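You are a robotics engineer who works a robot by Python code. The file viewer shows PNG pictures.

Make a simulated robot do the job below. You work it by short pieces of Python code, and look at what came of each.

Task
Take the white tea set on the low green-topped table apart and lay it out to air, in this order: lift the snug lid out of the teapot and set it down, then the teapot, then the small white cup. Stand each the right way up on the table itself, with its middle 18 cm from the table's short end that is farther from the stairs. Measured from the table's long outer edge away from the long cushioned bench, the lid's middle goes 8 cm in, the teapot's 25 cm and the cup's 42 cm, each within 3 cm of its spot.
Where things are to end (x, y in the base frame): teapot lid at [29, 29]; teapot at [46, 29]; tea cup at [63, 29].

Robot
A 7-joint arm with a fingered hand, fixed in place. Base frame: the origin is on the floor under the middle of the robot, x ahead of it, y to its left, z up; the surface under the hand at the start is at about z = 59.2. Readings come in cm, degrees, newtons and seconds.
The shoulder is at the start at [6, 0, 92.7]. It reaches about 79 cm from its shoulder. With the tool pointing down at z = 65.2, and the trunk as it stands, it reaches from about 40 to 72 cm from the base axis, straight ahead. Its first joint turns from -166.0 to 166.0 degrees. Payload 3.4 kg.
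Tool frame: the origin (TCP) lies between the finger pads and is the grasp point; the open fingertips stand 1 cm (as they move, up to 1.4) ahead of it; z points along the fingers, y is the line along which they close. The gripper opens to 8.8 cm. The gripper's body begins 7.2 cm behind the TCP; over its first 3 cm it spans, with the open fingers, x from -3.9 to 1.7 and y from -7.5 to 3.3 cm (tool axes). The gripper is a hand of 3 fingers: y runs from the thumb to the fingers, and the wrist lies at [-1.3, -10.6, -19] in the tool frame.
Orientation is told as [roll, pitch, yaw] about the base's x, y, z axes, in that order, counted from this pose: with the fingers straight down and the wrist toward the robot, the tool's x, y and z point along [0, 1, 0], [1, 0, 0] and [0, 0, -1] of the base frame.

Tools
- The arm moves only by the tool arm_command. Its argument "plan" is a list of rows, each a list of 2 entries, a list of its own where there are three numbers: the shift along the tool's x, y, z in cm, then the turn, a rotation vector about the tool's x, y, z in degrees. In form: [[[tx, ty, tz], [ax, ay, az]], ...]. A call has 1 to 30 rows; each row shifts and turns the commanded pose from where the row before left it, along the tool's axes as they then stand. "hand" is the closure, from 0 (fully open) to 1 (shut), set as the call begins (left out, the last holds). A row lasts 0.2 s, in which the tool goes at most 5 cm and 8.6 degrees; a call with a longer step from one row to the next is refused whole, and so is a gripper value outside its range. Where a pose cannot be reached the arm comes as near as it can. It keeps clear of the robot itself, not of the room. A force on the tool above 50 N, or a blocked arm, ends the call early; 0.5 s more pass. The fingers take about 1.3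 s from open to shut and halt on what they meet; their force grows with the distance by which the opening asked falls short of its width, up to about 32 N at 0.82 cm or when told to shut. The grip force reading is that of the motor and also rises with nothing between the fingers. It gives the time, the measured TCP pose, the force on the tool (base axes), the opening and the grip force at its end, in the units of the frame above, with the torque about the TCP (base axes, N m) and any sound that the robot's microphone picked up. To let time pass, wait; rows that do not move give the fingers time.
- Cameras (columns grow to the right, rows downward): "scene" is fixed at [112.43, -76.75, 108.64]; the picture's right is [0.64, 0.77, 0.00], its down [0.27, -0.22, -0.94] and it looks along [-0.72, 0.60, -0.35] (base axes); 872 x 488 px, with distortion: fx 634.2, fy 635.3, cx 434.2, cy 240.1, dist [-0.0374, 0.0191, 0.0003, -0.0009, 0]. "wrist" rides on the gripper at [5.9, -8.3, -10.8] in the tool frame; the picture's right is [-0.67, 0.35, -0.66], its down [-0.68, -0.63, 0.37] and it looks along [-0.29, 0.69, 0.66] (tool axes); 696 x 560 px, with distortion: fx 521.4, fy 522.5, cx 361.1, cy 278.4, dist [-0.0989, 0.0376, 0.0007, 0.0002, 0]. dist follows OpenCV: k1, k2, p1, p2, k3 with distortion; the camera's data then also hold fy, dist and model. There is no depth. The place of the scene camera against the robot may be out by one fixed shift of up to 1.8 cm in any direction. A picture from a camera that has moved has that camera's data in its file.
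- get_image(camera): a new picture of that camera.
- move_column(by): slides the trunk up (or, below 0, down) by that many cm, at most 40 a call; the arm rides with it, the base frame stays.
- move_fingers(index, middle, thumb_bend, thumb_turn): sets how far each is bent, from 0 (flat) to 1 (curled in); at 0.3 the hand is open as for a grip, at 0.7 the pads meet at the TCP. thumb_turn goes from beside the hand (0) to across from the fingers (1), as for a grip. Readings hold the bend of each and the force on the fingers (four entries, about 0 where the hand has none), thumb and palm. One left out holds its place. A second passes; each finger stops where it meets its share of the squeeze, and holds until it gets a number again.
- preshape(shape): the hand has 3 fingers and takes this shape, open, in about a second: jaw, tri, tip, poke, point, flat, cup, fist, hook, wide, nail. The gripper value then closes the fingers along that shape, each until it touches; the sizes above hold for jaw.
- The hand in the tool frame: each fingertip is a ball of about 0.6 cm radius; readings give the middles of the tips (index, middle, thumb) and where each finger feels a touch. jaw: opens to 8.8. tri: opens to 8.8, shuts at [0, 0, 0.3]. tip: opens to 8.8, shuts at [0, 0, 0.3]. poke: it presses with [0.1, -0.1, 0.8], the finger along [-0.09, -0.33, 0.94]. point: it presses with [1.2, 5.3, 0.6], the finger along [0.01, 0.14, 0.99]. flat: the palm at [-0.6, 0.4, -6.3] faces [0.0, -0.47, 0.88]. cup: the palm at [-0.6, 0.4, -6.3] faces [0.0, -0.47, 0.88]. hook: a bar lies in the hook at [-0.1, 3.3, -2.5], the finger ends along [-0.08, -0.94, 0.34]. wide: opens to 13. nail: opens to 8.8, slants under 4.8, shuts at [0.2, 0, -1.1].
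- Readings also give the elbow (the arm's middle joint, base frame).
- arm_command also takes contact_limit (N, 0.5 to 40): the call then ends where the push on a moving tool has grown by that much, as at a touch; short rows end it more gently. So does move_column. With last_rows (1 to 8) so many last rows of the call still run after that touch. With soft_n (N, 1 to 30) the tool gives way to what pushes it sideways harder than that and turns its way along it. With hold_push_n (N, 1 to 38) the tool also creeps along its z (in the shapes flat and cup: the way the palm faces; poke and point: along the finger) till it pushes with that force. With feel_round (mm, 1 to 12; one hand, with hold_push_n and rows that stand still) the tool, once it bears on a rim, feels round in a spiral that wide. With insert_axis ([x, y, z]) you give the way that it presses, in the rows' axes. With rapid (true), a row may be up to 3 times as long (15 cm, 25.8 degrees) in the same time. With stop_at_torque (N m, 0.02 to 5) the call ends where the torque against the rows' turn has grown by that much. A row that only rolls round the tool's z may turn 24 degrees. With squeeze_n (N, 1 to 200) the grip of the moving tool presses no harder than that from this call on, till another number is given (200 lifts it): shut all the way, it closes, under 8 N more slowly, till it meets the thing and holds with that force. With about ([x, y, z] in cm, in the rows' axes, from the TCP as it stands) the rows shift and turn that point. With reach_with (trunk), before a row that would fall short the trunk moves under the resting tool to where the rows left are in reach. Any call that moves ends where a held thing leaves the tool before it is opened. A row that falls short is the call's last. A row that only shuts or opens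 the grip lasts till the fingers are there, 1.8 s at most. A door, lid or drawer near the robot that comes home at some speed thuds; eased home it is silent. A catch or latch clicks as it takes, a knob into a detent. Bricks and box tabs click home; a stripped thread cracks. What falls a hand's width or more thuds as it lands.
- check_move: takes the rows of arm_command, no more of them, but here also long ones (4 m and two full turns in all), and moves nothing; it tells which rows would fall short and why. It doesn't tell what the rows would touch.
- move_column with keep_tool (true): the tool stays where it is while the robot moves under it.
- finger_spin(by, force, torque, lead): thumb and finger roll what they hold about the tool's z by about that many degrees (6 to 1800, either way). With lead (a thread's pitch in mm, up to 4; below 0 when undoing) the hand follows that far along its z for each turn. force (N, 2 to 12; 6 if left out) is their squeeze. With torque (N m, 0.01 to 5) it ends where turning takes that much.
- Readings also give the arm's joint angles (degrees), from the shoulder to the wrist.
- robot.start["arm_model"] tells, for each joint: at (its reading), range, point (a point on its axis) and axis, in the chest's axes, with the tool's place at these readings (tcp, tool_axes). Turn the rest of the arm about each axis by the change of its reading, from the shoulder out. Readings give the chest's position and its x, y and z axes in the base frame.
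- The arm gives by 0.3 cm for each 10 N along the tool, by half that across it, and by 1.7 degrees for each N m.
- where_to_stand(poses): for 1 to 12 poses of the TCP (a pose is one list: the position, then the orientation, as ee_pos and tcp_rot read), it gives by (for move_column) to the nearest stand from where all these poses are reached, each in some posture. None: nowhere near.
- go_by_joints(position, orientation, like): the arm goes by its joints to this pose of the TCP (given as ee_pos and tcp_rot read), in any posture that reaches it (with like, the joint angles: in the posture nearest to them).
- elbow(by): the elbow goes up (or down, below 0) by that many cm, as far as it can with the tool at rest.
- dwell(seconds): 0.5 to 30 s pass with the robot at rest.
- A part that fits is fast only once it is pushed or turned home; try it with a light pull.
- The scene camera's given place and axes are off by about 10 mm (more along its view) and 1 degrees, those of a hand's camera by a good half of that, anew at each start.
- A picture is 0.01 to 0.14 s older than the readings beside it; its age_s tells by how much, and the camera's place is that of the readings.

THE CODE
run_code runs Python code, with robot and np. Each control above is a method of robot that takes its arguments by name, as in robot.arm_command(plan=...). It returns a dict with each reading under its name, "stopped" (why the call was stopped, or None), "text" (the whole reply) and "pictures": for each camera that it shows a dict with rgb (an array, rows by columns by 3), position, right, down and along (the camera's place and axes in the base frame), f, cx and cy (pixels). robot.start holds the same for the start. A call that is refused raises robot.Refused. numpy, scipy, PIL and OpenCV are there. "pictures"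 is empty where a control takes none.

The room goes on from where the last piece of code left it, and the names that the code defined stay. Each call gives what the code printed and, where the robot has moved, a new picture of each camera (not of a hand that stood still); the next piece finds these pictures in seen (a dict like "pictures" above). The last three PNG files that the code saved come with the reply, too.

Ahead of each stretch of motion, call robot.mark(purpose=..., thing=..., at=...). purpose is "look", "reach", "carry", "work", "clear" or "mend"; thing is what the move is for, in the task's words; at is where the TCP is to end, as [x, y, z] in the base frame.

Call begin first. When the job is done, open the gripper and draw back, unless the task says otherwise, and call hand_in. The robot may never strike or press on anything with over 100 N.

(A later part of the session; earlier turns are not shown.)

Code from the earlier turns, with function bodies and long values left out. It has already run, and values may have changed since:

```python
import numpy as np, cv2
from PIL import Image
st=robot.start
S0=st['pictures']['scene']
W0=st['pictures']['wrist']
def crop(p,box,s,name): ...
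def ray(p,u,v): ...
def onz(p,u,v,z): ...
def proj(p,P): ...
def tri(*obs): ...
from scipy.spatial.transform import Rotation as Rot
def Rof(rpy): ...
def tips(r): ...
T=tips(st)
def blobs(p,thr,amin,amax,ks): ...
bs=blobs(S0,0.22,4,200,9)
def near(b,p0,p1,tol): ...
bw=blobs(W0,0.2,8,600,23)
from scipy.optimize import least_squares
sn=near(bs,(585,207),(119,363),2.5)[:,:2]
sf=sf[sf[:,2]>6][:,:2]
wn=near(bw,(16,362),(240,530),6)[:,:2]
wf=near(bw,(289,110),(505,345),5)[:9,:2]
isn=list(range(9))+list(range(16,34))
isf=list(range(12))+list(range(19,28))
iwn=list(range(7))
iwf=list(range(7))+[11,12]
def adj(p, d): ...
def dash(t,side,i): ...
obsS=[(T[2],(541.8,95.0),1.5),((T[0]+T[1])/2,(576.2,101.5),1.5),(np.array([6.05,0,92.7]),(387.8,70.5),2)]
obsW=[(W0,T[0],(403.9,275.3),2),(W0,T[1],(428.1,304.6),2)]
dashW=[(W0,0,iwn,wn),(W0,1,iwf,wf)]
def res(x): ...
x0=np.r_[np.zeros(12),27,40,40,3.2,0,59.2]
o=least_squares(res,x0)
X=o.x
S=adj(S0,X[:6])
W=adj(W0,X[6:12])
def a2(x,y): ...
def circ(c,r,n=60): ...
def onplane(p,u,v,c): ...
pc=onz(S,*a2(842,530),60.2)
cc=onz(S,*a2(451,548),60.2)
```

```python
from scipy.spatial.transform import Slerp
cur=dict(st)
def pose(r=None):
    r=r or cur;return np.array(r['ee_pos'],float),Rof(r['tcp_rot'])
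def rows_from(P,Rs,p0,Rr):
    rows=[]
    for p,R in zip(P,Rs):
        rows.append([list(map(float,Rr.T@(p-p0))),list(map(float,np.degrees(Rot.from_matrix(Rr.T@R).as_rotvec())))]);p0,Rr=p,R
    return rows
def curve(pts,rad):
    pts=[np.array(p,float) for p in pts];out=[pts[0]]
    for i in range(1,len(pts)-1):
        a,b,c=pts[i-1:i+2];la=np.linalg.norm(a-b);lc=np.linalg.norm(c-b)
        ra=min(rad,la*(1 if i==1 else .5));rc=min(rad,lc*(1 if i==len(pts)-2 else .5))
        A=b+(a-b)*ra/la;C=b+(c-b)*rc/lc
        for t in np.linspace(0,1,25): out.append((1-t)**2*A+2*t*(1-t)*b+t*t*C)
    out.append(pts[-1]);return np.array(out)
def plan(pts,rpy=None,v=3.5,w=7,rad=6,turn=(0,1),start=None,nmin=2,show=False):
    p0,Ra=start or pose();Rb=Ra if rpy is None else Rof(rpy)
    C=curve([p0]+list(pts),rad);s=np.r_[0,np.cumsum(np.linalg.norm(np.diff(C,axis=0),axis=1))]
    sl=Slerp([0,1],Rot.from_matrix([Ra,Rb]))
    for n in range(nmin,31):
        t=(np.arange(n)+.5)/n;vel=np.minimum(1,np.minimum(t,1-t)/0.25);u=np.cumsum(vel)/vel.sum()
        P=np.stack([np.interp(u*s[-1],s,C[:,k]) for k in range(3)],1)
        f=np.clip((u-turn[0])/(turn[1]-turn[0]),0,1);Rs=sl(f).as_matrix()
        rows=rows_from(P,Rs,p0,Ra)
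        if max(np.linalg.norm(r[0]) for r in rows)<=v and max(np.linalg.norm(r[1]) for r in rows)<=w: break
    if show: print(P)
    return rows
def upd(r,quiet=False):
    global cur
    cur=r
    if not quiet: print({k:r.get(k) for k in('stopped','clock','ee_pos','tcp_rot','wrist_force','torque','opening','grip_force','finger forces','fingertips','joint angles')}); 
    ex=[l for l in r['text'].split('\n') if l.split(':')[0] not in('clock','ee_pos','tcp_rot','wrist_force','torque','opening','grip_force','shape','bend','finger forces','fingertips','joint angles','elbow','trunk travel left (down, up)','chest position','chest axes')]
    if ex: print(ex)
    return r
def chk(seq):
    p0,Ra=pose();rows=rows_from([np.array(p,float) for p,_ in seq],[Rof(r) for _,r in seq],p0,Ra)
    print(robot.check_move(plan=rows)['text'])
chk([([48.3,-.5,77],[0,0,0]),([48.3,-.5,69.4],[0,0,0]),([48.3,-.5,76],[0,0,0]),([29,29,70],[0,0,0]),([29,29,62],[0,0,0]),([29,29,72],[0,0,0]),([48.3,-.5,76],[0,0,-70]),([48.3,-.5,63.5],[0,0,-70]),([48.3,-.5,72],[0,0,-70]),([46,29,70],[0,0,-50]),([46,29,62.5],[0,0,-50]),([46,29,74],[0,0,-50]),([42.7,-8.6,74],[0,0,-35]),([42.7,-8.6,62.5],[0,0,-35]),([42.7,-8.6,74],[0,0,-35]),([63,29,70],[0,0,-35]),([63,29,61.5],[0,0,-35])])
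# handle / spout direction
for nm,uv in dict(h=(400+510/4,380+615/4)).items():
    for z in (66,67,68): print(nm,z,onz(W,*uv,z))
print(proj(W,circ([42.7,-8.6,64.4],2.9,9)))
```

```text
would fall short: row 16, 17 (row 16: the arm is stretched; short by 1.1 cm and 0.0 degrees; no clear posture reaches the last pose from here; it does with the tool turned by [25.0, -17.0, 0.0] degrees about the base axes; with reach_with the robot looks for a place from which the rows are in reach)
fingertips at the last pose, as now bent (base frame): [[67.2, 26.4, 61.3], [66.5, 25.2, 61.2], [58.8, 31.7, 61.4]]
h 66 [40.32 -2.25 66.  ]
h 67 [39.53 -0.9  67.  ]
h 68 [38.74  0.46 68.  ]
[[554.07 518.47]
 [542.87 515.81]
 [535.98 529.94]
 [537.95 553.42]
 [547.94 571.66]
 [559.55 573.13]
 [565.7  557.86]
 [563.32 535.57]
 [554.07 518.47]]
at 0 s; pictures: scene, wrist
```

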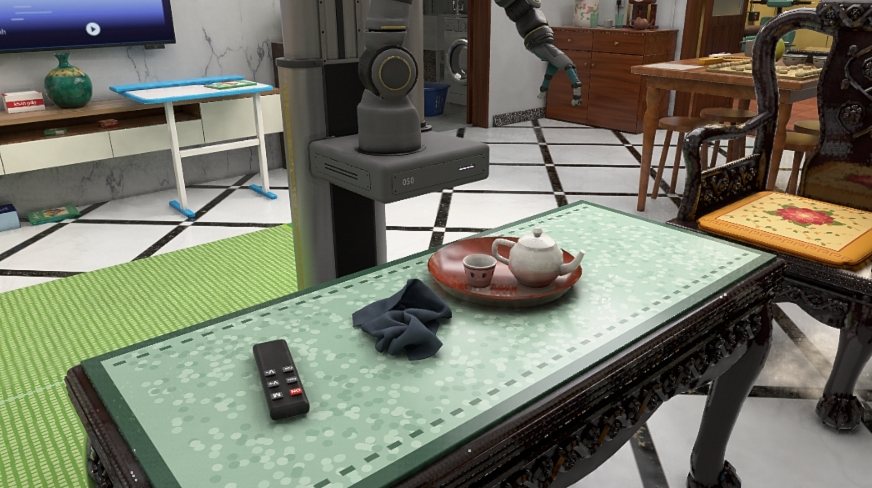

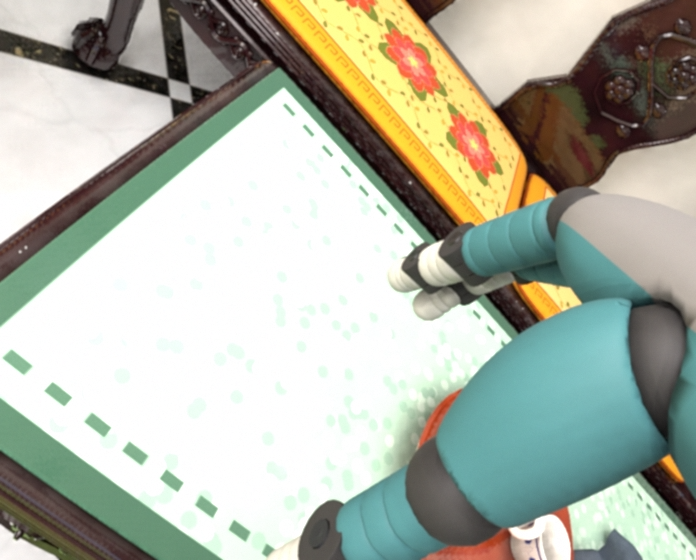

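```python
robot.mark(purpose="reach",thing="teapot lid",at=[48.3,-0.3,69.5])
rows=plan([[46,3,81],[48.3,-0.3,75.5]],[0,0,0],v=4,rad=10)
print(len(rows))
r=upd(robot.arm_command(plan=rows,hand=0.5))
```

```text
15
{'stopped': None, 'clock': 3.6, 'ee_pos': [48.29, -0.4, 75.39], 'tcp_rot': [-0.1, 0.0, 0.1], 'wrist_force': [-0.5, 0.1, -0.3], 'torque': [-0.01, -0.03, 0.0], 'opening': 4.26, 'grip_force': 0.1, 'finger forces': [0.1, 0.0, 0.1, 0.1, 0.0, 0.0], 'fingertips': [[0.55, 2.84, 0.34], [-0.87, 2.88, 0.3], [-0.01, -2.79, 0.28]], 'joint angles': [9.7, 15.1, 6.9, 127.5, 26.4, 0.8, -29.9]}
["joints allow a turn about the tool's z of: [0.0, 0.0]"]
at 4 s; pictures: scene, wrist
```

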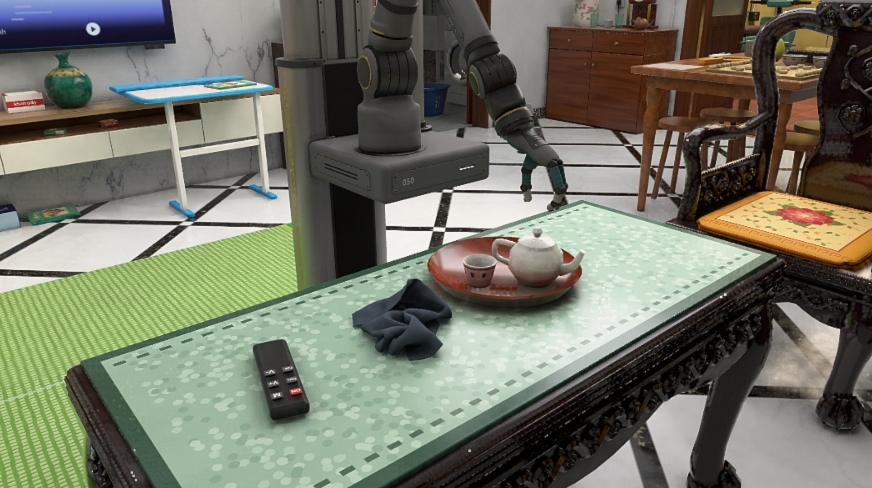

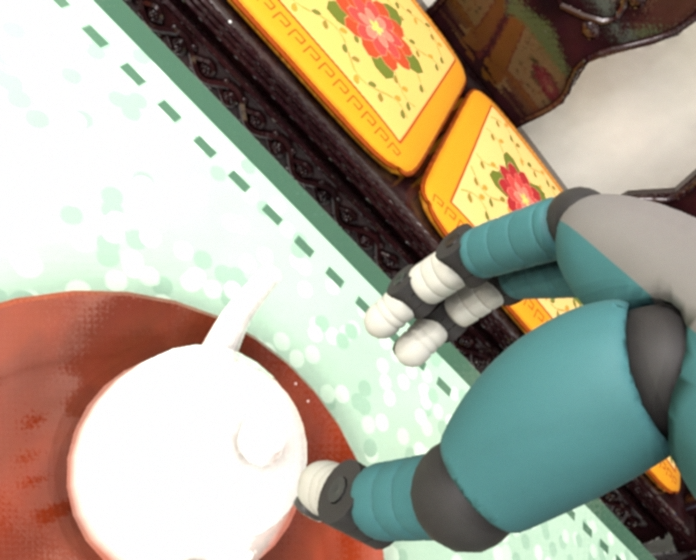

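```python
W1=seen['wrist'];S1=seen['scene'];r1=cur
im=W1['rgb'][250:560,40:380].astype(np.float32)
im=np.clip((im-200)/55,0,1)**2*255
Image.fromarray(im.astype(np.uint8)).resize((340*4,310*4),Image.BICUBIC).save('a.png')
crop(S1,(490,150,600,295),8,'b.png')
crop(W1,(280,270,460,540),4,'c.png')
b1=blobs(W1,0.2,20,600,23);d1=near(b1,(62,2),(445,386),7);print(d1)
Wc=adj(W1,X[6:12]);print([(onz(Wc,u,v,59.4)) for u,v,a in d1]);print(dash(X[12:],1,range(5,20))[:,1])
T1=tips(r1);print(proj(Wc,T1),proj(S,T1))
```

```text
[[ 61.55   2.59  75.  ]
 [ 95.17  36.05 243.  ]
 [132.43  73.73 222.  ]
 [169.26 110.66 212.  ]
 [204.58 146.41 201.  ]
 [238.7  180.84 201.  ]
 [271.61 214.04 199.  ]
 [303.46 245.82 201.  ]
 [334.43 276.68 172.  ]
 [361.86 304.13 119.  ]
 [419.21 364.19 109.  ]
 [443.37 385.95 128.  ]]
[array([66.18, 21.8 , 59.4 ]), array([66.21, 19.08, 59.4 ]), array([66.21, 15.93, 59.4 ]), array([66.22, 12.72, 59.4 ]), array([66.22,  9.53, 59.4 ]), array([66.22,  6.36, 59.4 ]), array([66.22,  3.18, 59.4 ]), array([66.24,  0.01, 59.4 ]), array([66.26, -3.21, 59.4 ]), array([66.27, -6.2 , 59.4 ]), array([ 66.08, -13.01,  59.4 ]), array([ 66.27, -15.99,  59.4 ])]
[ 25.06  21.89  18.71  15.54  12.37   9.2    6.02   2.85  -0.32  -3.49
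  -6.67  -9.84 -13.01 -16.19 -19.36]
[[385.25 320.11]
 [415.62 348.15]
 [328.69 492.69]] [[554.66 202.28]
 [549.2  203.86]
 [526.85 194.89]]
at 4 s; pictures: a.png, b.png, c.png
```

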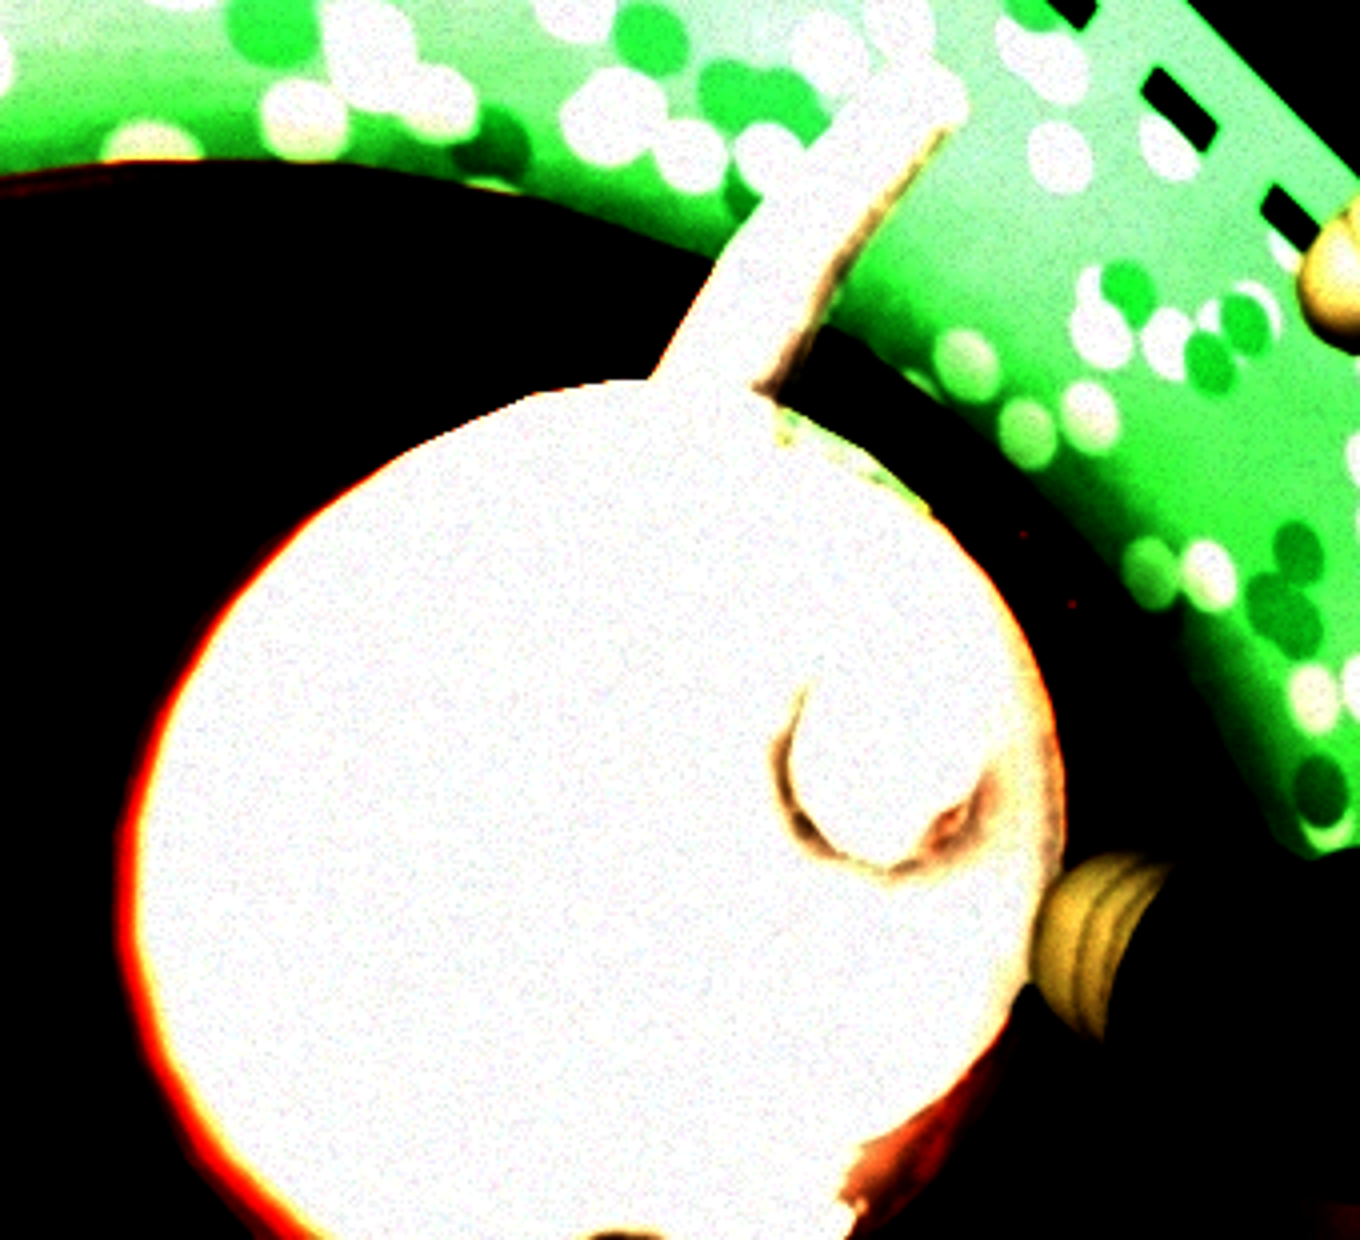

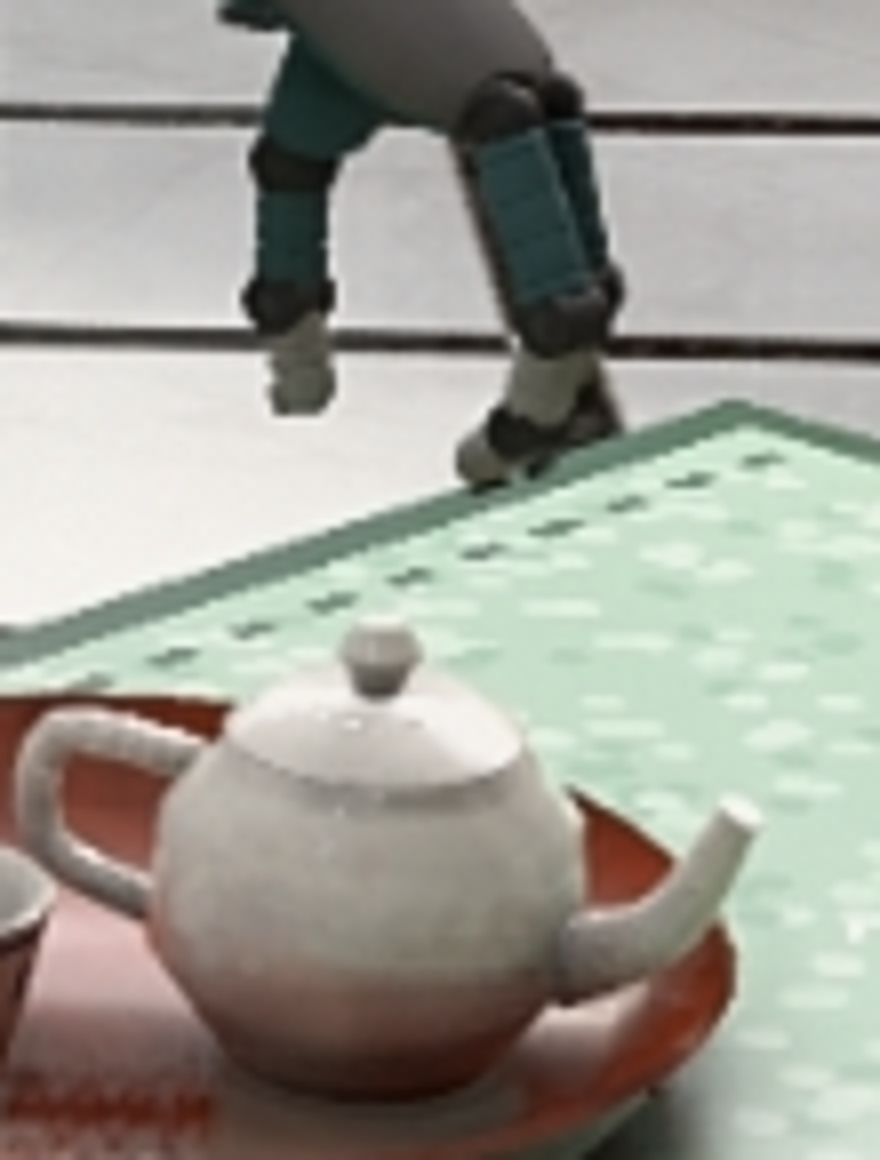

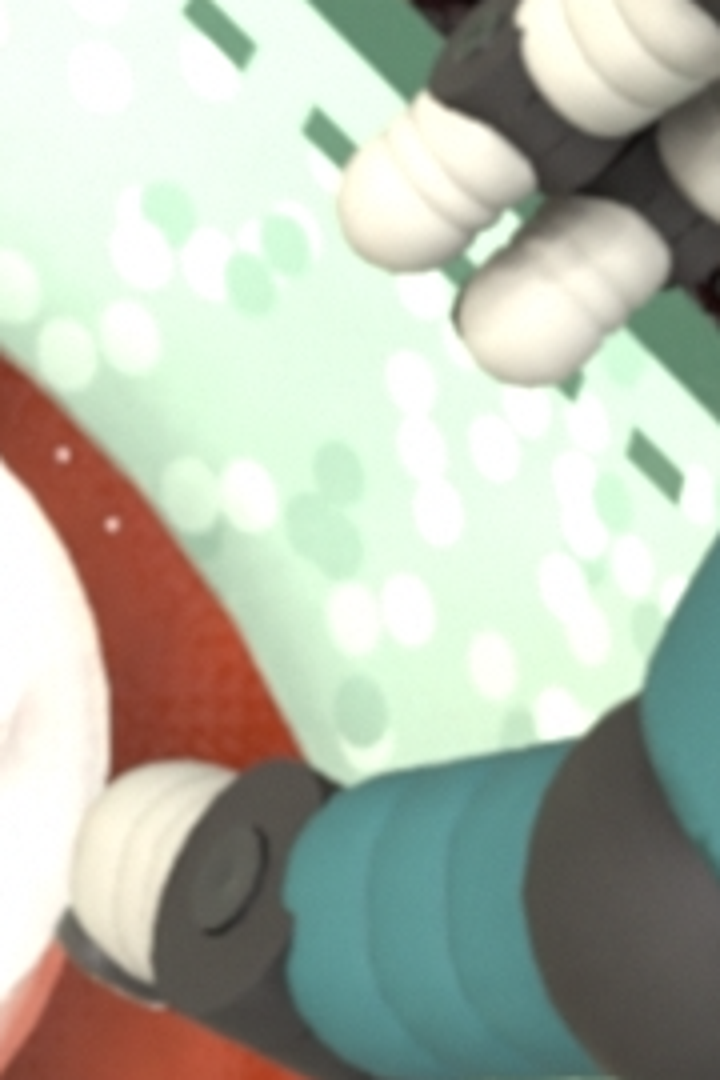

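```python
dashW.append((W1,1,list(range(7,15)),d1[1:9,:2]))
obsW+= [(W1,T1[0],(380.8,320.8),2),(W1,T1[1],(411.3,349),2)]
obsS+= [(T1[2],(527.4,197.6),1),(T1[1],(550,207),1)]
o=least_squares(res,X);X=o.x;print(X[:6],X[6:12],X[12:],o.cost,len(o.fun));print(np.sqrt(np.diag(np.linalg.inv(o.jac.T@o.jac))));print(o.fun[-31:])
S=adj(S0,X[:6]);Wc=adj(W1,X[6:12])
K,e=tri((S,537.3,231.1),(Wc,260.8,440.8));print('knob',K,e)
sp,e=tri((S,*a2(1172,322)),(Wc,39.5+930/4,249.5+95/4));print('spout',sp,e,np.degrees(np.arctan2(*(sp-K)[[1,0]])))
# profile overlay
prof=[(2.6,-9.3),(3.7,-7.9),(4.65,-5.7),(4.5,-3.9),(3.2,-2.0),(0.55,-0.9),(0.86,0),(0.5,0.55)]
def overlay(p,box,s,curves,name):
    im=np.array(Image.fromarray(p['rgb']).crop(box).resize(((box[2]-box[0])*s,(box[3]-box[1])*s),Image.BICUBIC))
    for c in curves:
        uv=(proj(p,c)+.5-box[:2])*s;cv2.polylines(im,[uv.astype(np.int32)],False,(0,90,255),1,cv2.LINE_AA)
    Image.fromarray(im).save(name)
cs=[circ(K+[0,0,z],r) for r,z in prof]
overlay(S,(485,220,590,295),12,cs,'a.png');overlay(Wc,(40,300,380,560),4,cs,'b.png')
```

```text
[ 0.23  1.83 -0.59 -0.91  0.05  0.43] [-0.36 -0.75  0.27  0.11 -0.07  0.16] [27.32 40.68 38.37  3.14  0.2  59.84] 21.757706037264978 175
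[0.14 0.12 0.14 0.04 0.07 0.05 0.04 0.04 0.14 0.08 0.1  0.11 0.12 0.08
 0.04 0.   0.09 0.07]
[-0.25 -0.18  0.21  0.03 -0.38 -0.57 -0.35 -0.71 -0.21 -0.91 -1.19  0.95
 -0.77 -1.01  1.03 -0.18  0.99 -0.3   0.15  1.22 -0.4  -0.91  0.05  0.43
 -0.6  -1.25  0.45  0.19 -0.12  0.27  3.22]
knob [48.08 -0.42 69.73] [np.float64(0.05), np.float64(0.05)]
spout [55.47  2.34 67.76] [np.float64(0.01), np.float64(0.01)] 20.45072320244829
at 4 s; pictures: a.png, b.png
```

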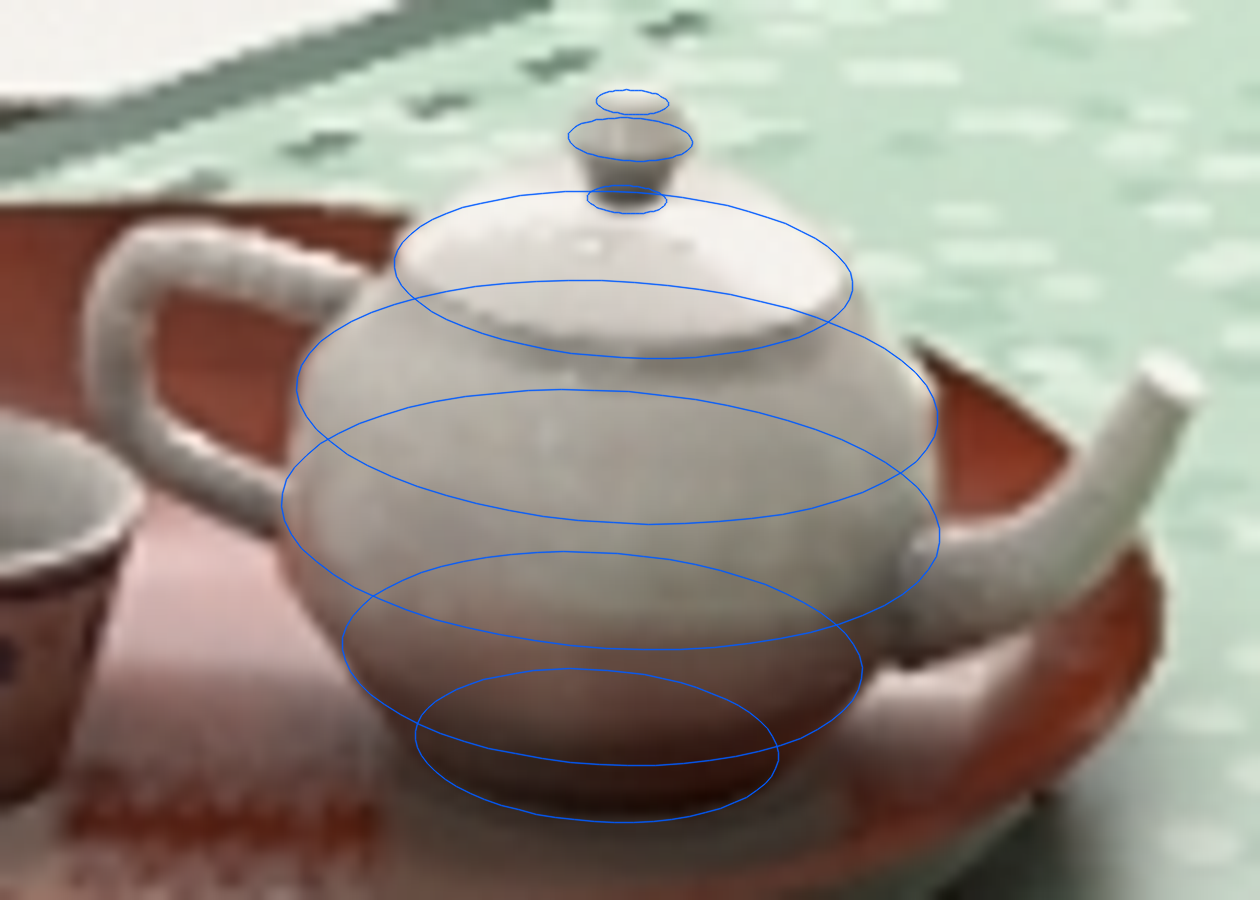

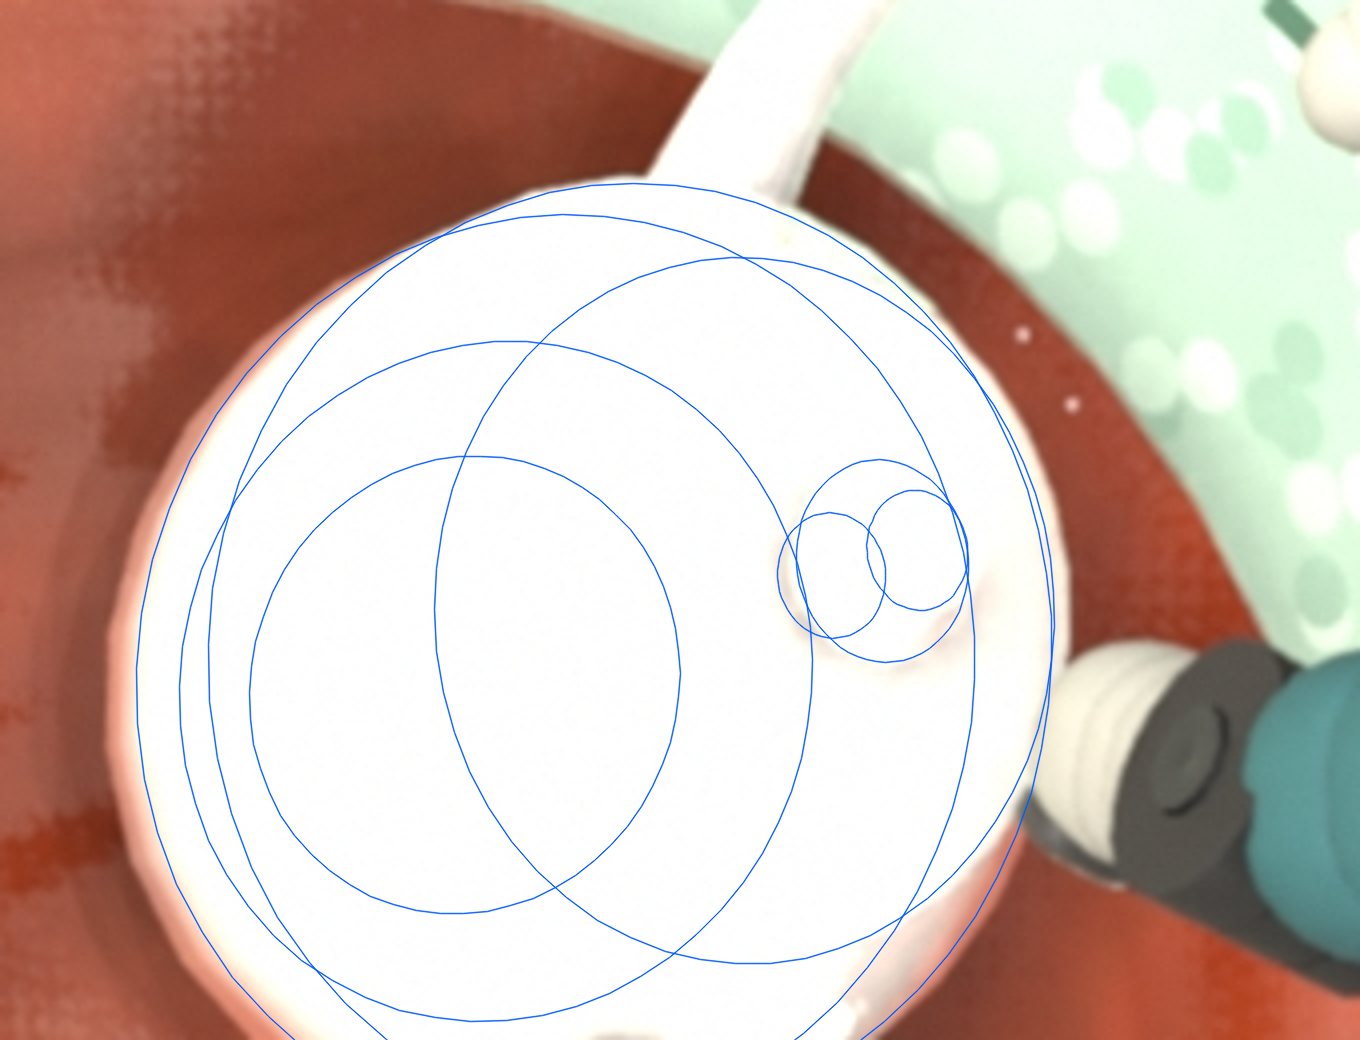

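```python
robot.mark(purpose="reach",thing="teapot lid",at=[48.1,-0.27,69.85])
rows=plan([[48.08,-0.27,69.85]],[0,0,0],v=1.2)
r=upd(robot.arm_command(plan=rows,contact_limit=4))
if not r['stopped']:
    r=upd(robot.arm_command(plan=[[[0,0,0],[0,0,0]]],hand=1.0,squeeze_n=14))
```

```text
{'stopped': None, 'clock': 6.5, 'ee_pos': [48.08, -0.35, 69.9], 'tcp_rot': [-0.1, 0.0, 0.1], 'wrist_force': [0.4, -0.3, 0.5], 'torque': [0.02, -0.01, -0.02], 'opening': 4.26, 'grip_force': 0.0, 'finger forces': [0.0, 0.1, 0.0, 0.0, 0.0, 0.0], 'fingertips': [[0.55, 2.84, 0.34], [-0.87, 2.88, 0.3], [-0.01, -2.79, 0.28]], 'joint angles': [22.2, 26.4, 20.2, 127.5, 26.7, -10.6, -34.9]}
["joints allow a turn about the tool's z of: [340.0, -210.0]"]
{'stopped': None, 'clock': 7.7, 'ee_pos': [48.02, -0.33, 70.03], 'tcp_rot': [-0.1, -0.1, 0.1], 'wrist_force': [-0.1, -0.2, 2.4], 'torque': [0.02, 0.04, 0.02], 'opening': 2.41, 'grip_force': 4.8, 'finger forces': [1.1, 0.1, 0.1, 0.0, 2.3, 0.1], 'fingertips': [[0.5, 1.68, 0.32], [-0.95, 1.96, 0.38], [-0.01, -1.82, 0.15]], 'joint angles': [22.2, 26.3, 20.2, 127.5, 26.8, -10.5, -34.9]}
['mean force: [0.3, -0.11, 1.22]', 'touch: [[0.25, 1.78, 1.03], -, [0.18, -2.08, 0.97]]', "joints allow a turn about the tool's z of: [340.0, -210.0]"]
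at 8 s; pictures: scene, wrist
```

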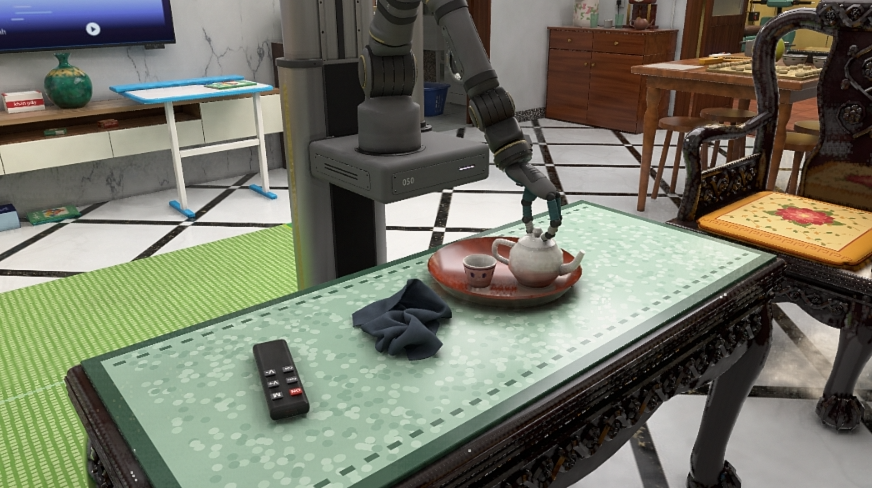

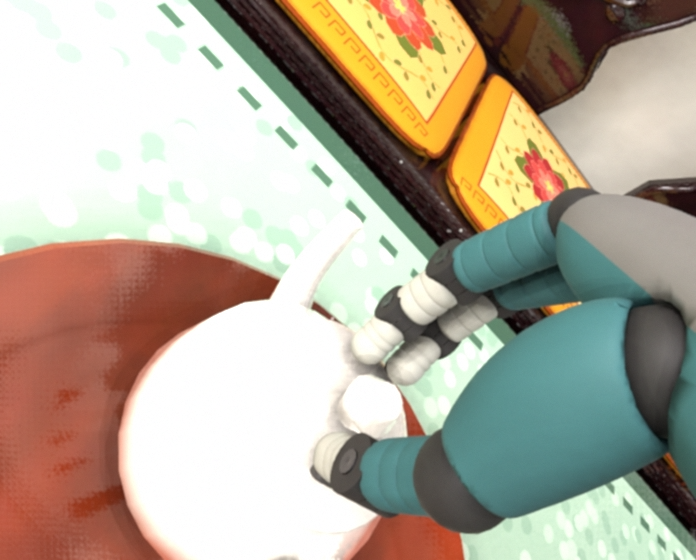

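```python
robot.mark(purpose="reach",thing="teapot lid",at=[48.1,-0.3,70.25])
r=upd(robot.arm_command(plan=[[[0,0,-0.35],[0,0,0]],[[0,0,0],[0,0,0]],[[0,0,0],[0,0,0]]],hand=1.0,squeeze_n=14))
p=robot.get_image(camera='scene')['pictures']['scene'];crop(p,(490,190,600,295),9,'a.png')
```

```text
{'stopped': None, 'clock': 9.0, 'ee_pos': [48.04, -0.22, 70.24], 'tcp_rot': [-0.1, 0.0, 0.1], 'wrist_force': [0.1, 0.2, 0.5], 'torque': [0.04, 0.02, -0.03], 'opening': 1.55, 'grip_force': 10.0, 'finger forces': [3.0, 0.6, 0.1, 0.0, 3.9, 0.1], 'fingertips': [[0.59, 1.17, 0.35], [-0.91, 1.43, 0.26], [0.02, -1.1, 0.24]], 'joint angles': [21.6, 25.7, 19.7, 127.6, 27.3, -9.9, -35.0]}
['mean force: [-0.01, 0.24, -0.54]', 'touch: [[0.25, 0.92, 0.27], [-0.73, 1.08, 0.09], [-0.03, -0.69, 0.14]]', "joints allow a turn about the tool's z of: [20.0, -210.0]"]
at 9 s; pictures: scene, wrist, a.png
```

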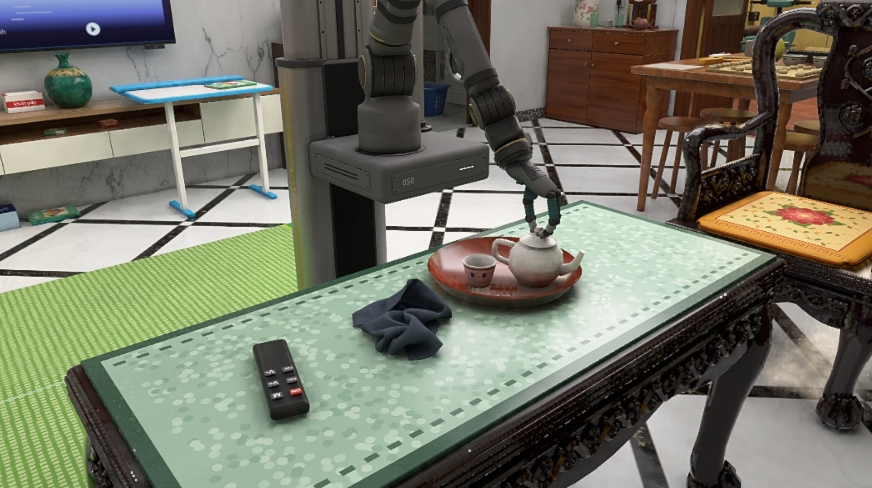

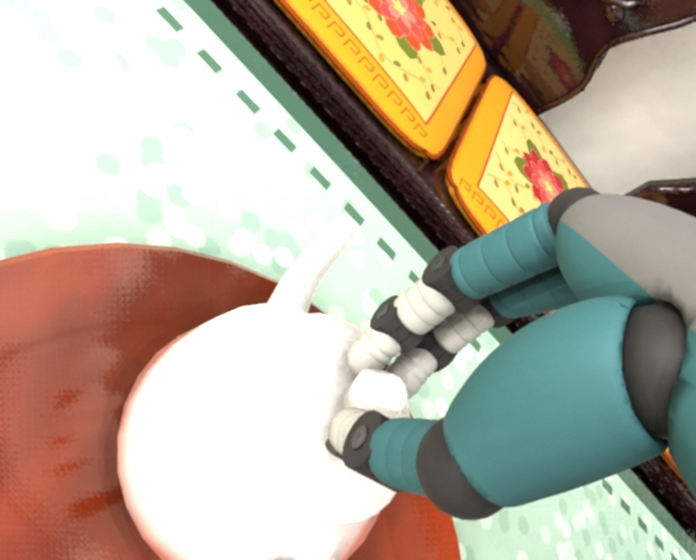

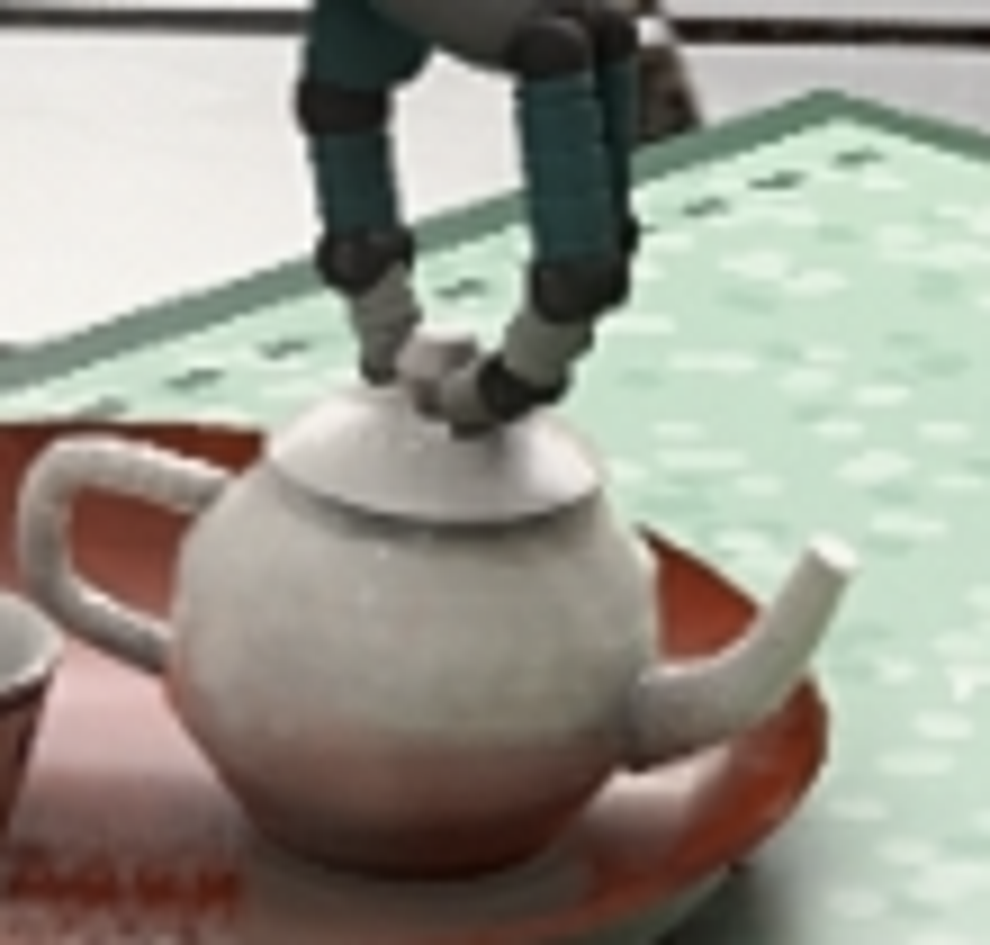

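```python
robot.mark(purpose="carry",thing="teapot lid",at=[48.05,-0.25,74])
rows=[[[0,0,-d],[0,0,0]] for d in (0.2,0.3,0.4,0.5,0.6,0.7,0.7,0.4)]
r=upd(robot.arm_command(plan=rows,contact_limit=8))
p=robot.get_image(camera='scene')['pictures']['scene'];crop(p,(490,190,600,295),9,'a.png')
```

```text
{'stopped': None, 'clock': 11.3, 'ee_pos': [48.0, -0.29, 73.92], 'tcp_rot': [-0.1, 0.0, 0.1], 'wrist_force': [-0.4, 0.9, -0.3], 'torque': [0.01, -0.02, 0.03], 'opening': 1.37, 'grip_force': 9.6, 'finger forces': [6.1, 2.1, 0.1, 0.1, 8.4, 0.0], 'fingertips': [[0.52, 1.08, 0.3], [-0.88, 1.28, 0.22], [0.02, -1.1, 0.24]], 'joint angles': [15.1, 17.6, 12.8, 128.2, 31.5, -2.6, -36.1]}
['touch: [[0.27, 0.91, 0.21], [-0.79, 1.0, 0.07], [0.04, -0.64, 0.24]]', "joints allow a turn about the tool's z of: [0.0, -200.0]"]
at 11 s; pictures: scene, wrist, a.png
```

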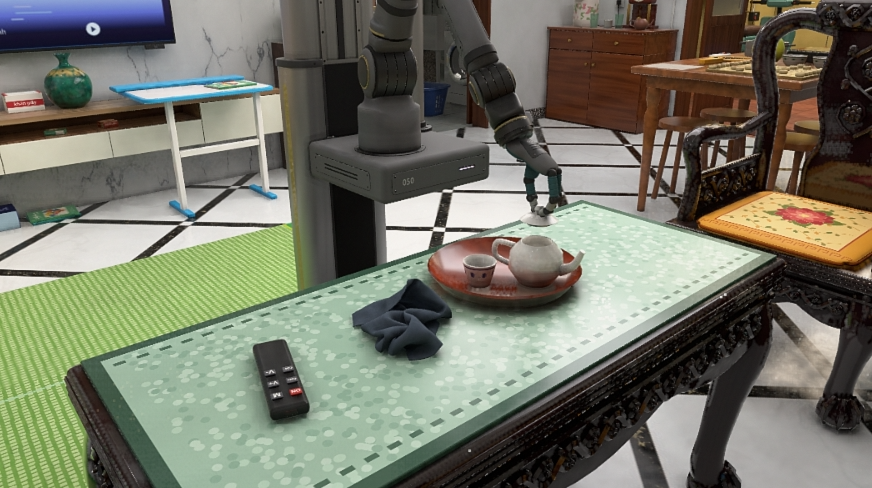

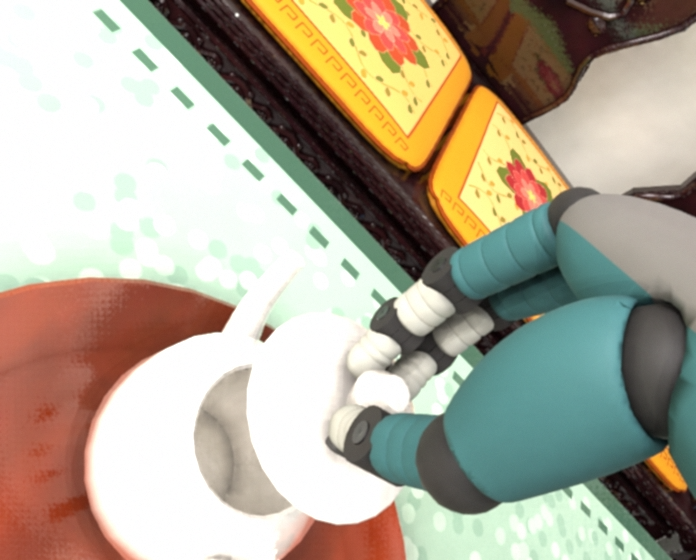

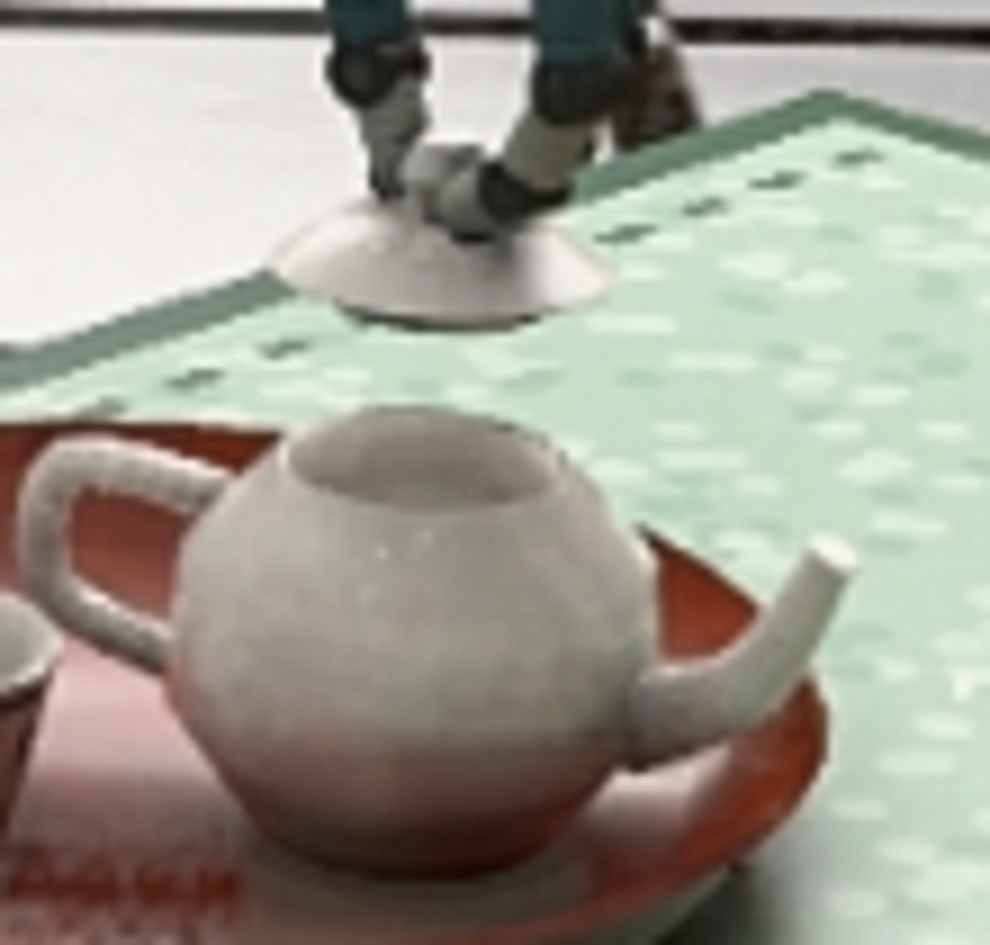

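```python
robot.mark(purpose="carry",thing="teapot lid",at=[29,29.1,62.7])
rows=plan([[29.5,28.3,73],[29,29.15,64.2]],[0,0,0],v=3.5,rad=9)
print(robot.check_move(plan=rows)['text'])
r=upd(robot.arm_command(plan=rows))
p=robot.get_image(camera='scene')['pictures']['scene'];crop(p,(500,150,610,260),9,'a.png')
```

```text
every row is in reach
fingertips at the last pose, as now bent (base frame): [[30.3, 29.8, 64.2], [30.5, 28.4, 64.3], [28.1, 29.3, 64.3]]
{'stopped': None, 'clock': 15.4, 'ee_pos': [29.27, 29.28, 64.33], 'tcp_rot': [0.2, 0.3, -0.1], 'wrist_force': [0.3, 0.9, 0.2], 'torque': [-0.02, 0.0, -0.02], 'opening': 1.15, 'grip_force': 9.9, 'finger forces': [7.4, 3.4, 0.0, 0.0, 9.7, 0.0], 'fingertips': [[0.51, 0.95, 0.35], [-0.93, 1.29, 0.28], [0.16, -0.92, 0.25]], 'joint angles': [-54.5, 36.0, 11.1, 126.7, 87.1, -38.5, -30.8]}
['touch: [[0.4, 0.75, 0.27], [-0.79, 1.03, 0.27], [0.07, -0.82, 0.18]]', "joints allow a turn about the tool's z of: [290.0, -270.0]"]
at 15 s; pictures: scene, wrist, a.png
```

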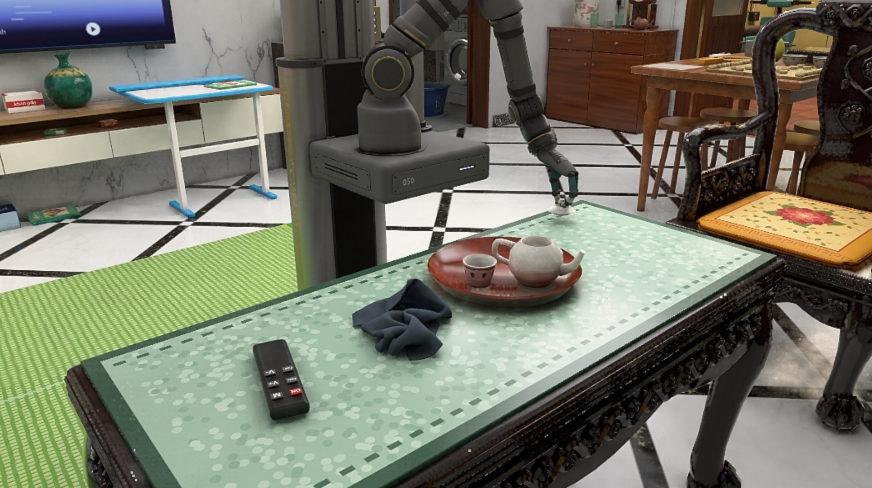

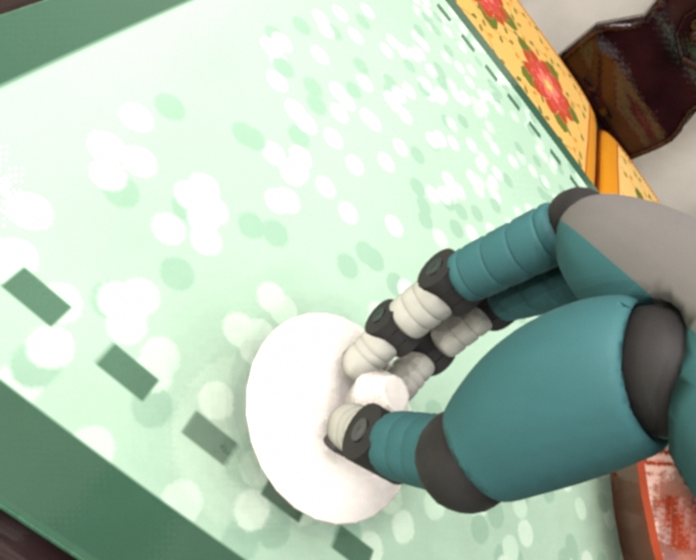

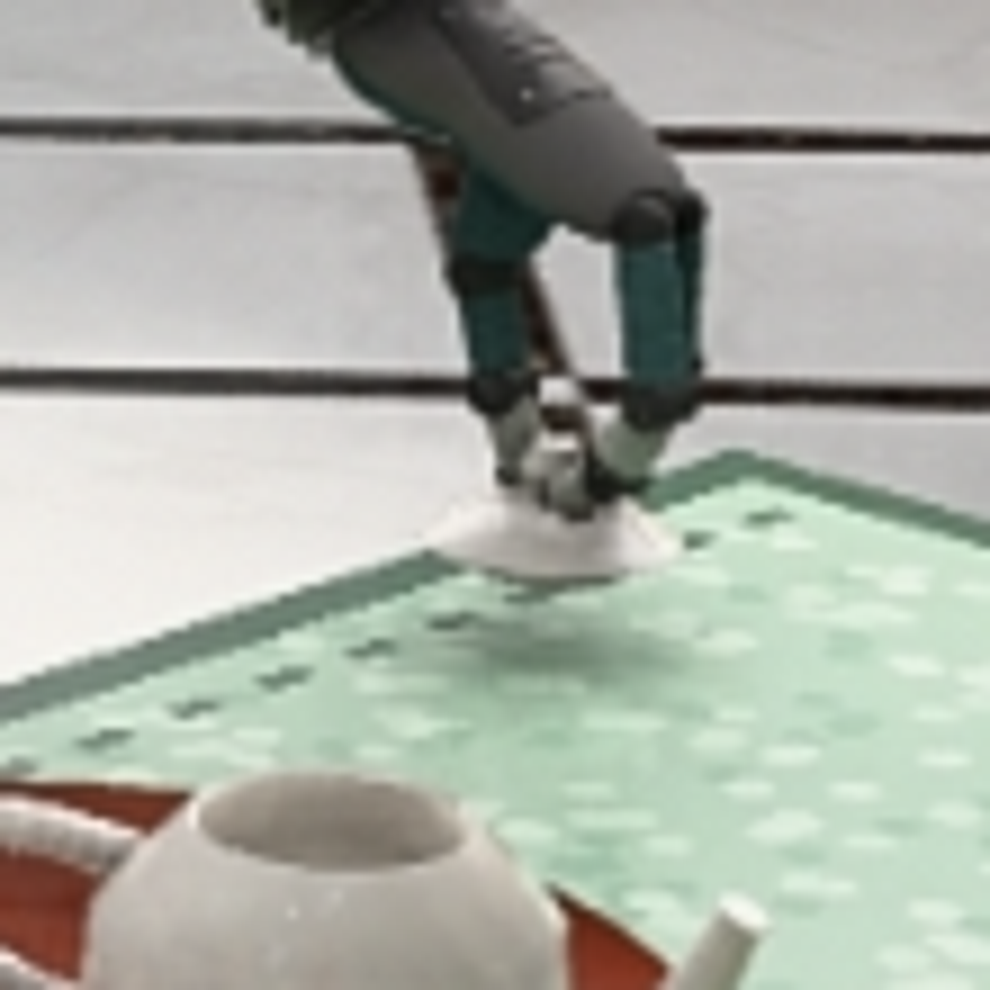

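```python
W2=seen['wrist'];r2=cur
robot.mark(purpose="carry",thing="teapot lid",at=[29.2,29.2,62.5])
rows=[[[0,0,d],[0,0,0]] for d in (0.4,0.4,0.3,0.25,0.2,0.2,0.2,0.2,0.2,0.2,0.2,0.2)]
r=upd(robot.arm_command(plan=rows,contact_limit=2.5))
p=robot.get_image(camera='scene')['pictures']['scene'];crop(p,(500,150,610,260),9,'a.png')
```

```text
{'stopped': "stopped in row 10: the force on the tool changed by as much as was asked; the commanded pose now lies on the row's line, as far along as the tool got", 'clock': 17.9, 'ee_pos': [29.16, 29.15, 62.47], 'tcp_rot': [0.2, 0.3, -0.1], 'wrist_force': [0.5, 0.7, -0.2], 'torque': [0.0, -0.01, 0.03], 'opening': 1.11, 'grip_force': 11.1, 'finger forces': [11.5, 5.4, 0.1, 0.0, 11.1, 0.0], 'fingertips': [[0.37, 0.91, 0.23], [-0.93, 1.29, 0.28], [0.16, -0.92, 0.25]], 'joint angles': [-55.1, 39.9, 10.4, 125.5, 83.3, -38.7, -26.4]}
['touch: [[0.31, 0.78, 0.31], [-0.79, 1.02, 0.38], [0.06, -0.78, 0.24]]', "joints allow a turn about the tool's z of: [290.0, -270.0]", "stopped in row 10: the force on the tool changed by as much as was asked; the commanded pose now lies on the row's line, as far along as the tool got"]
at 18 s; pictures: scene, wrist, a.png
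```

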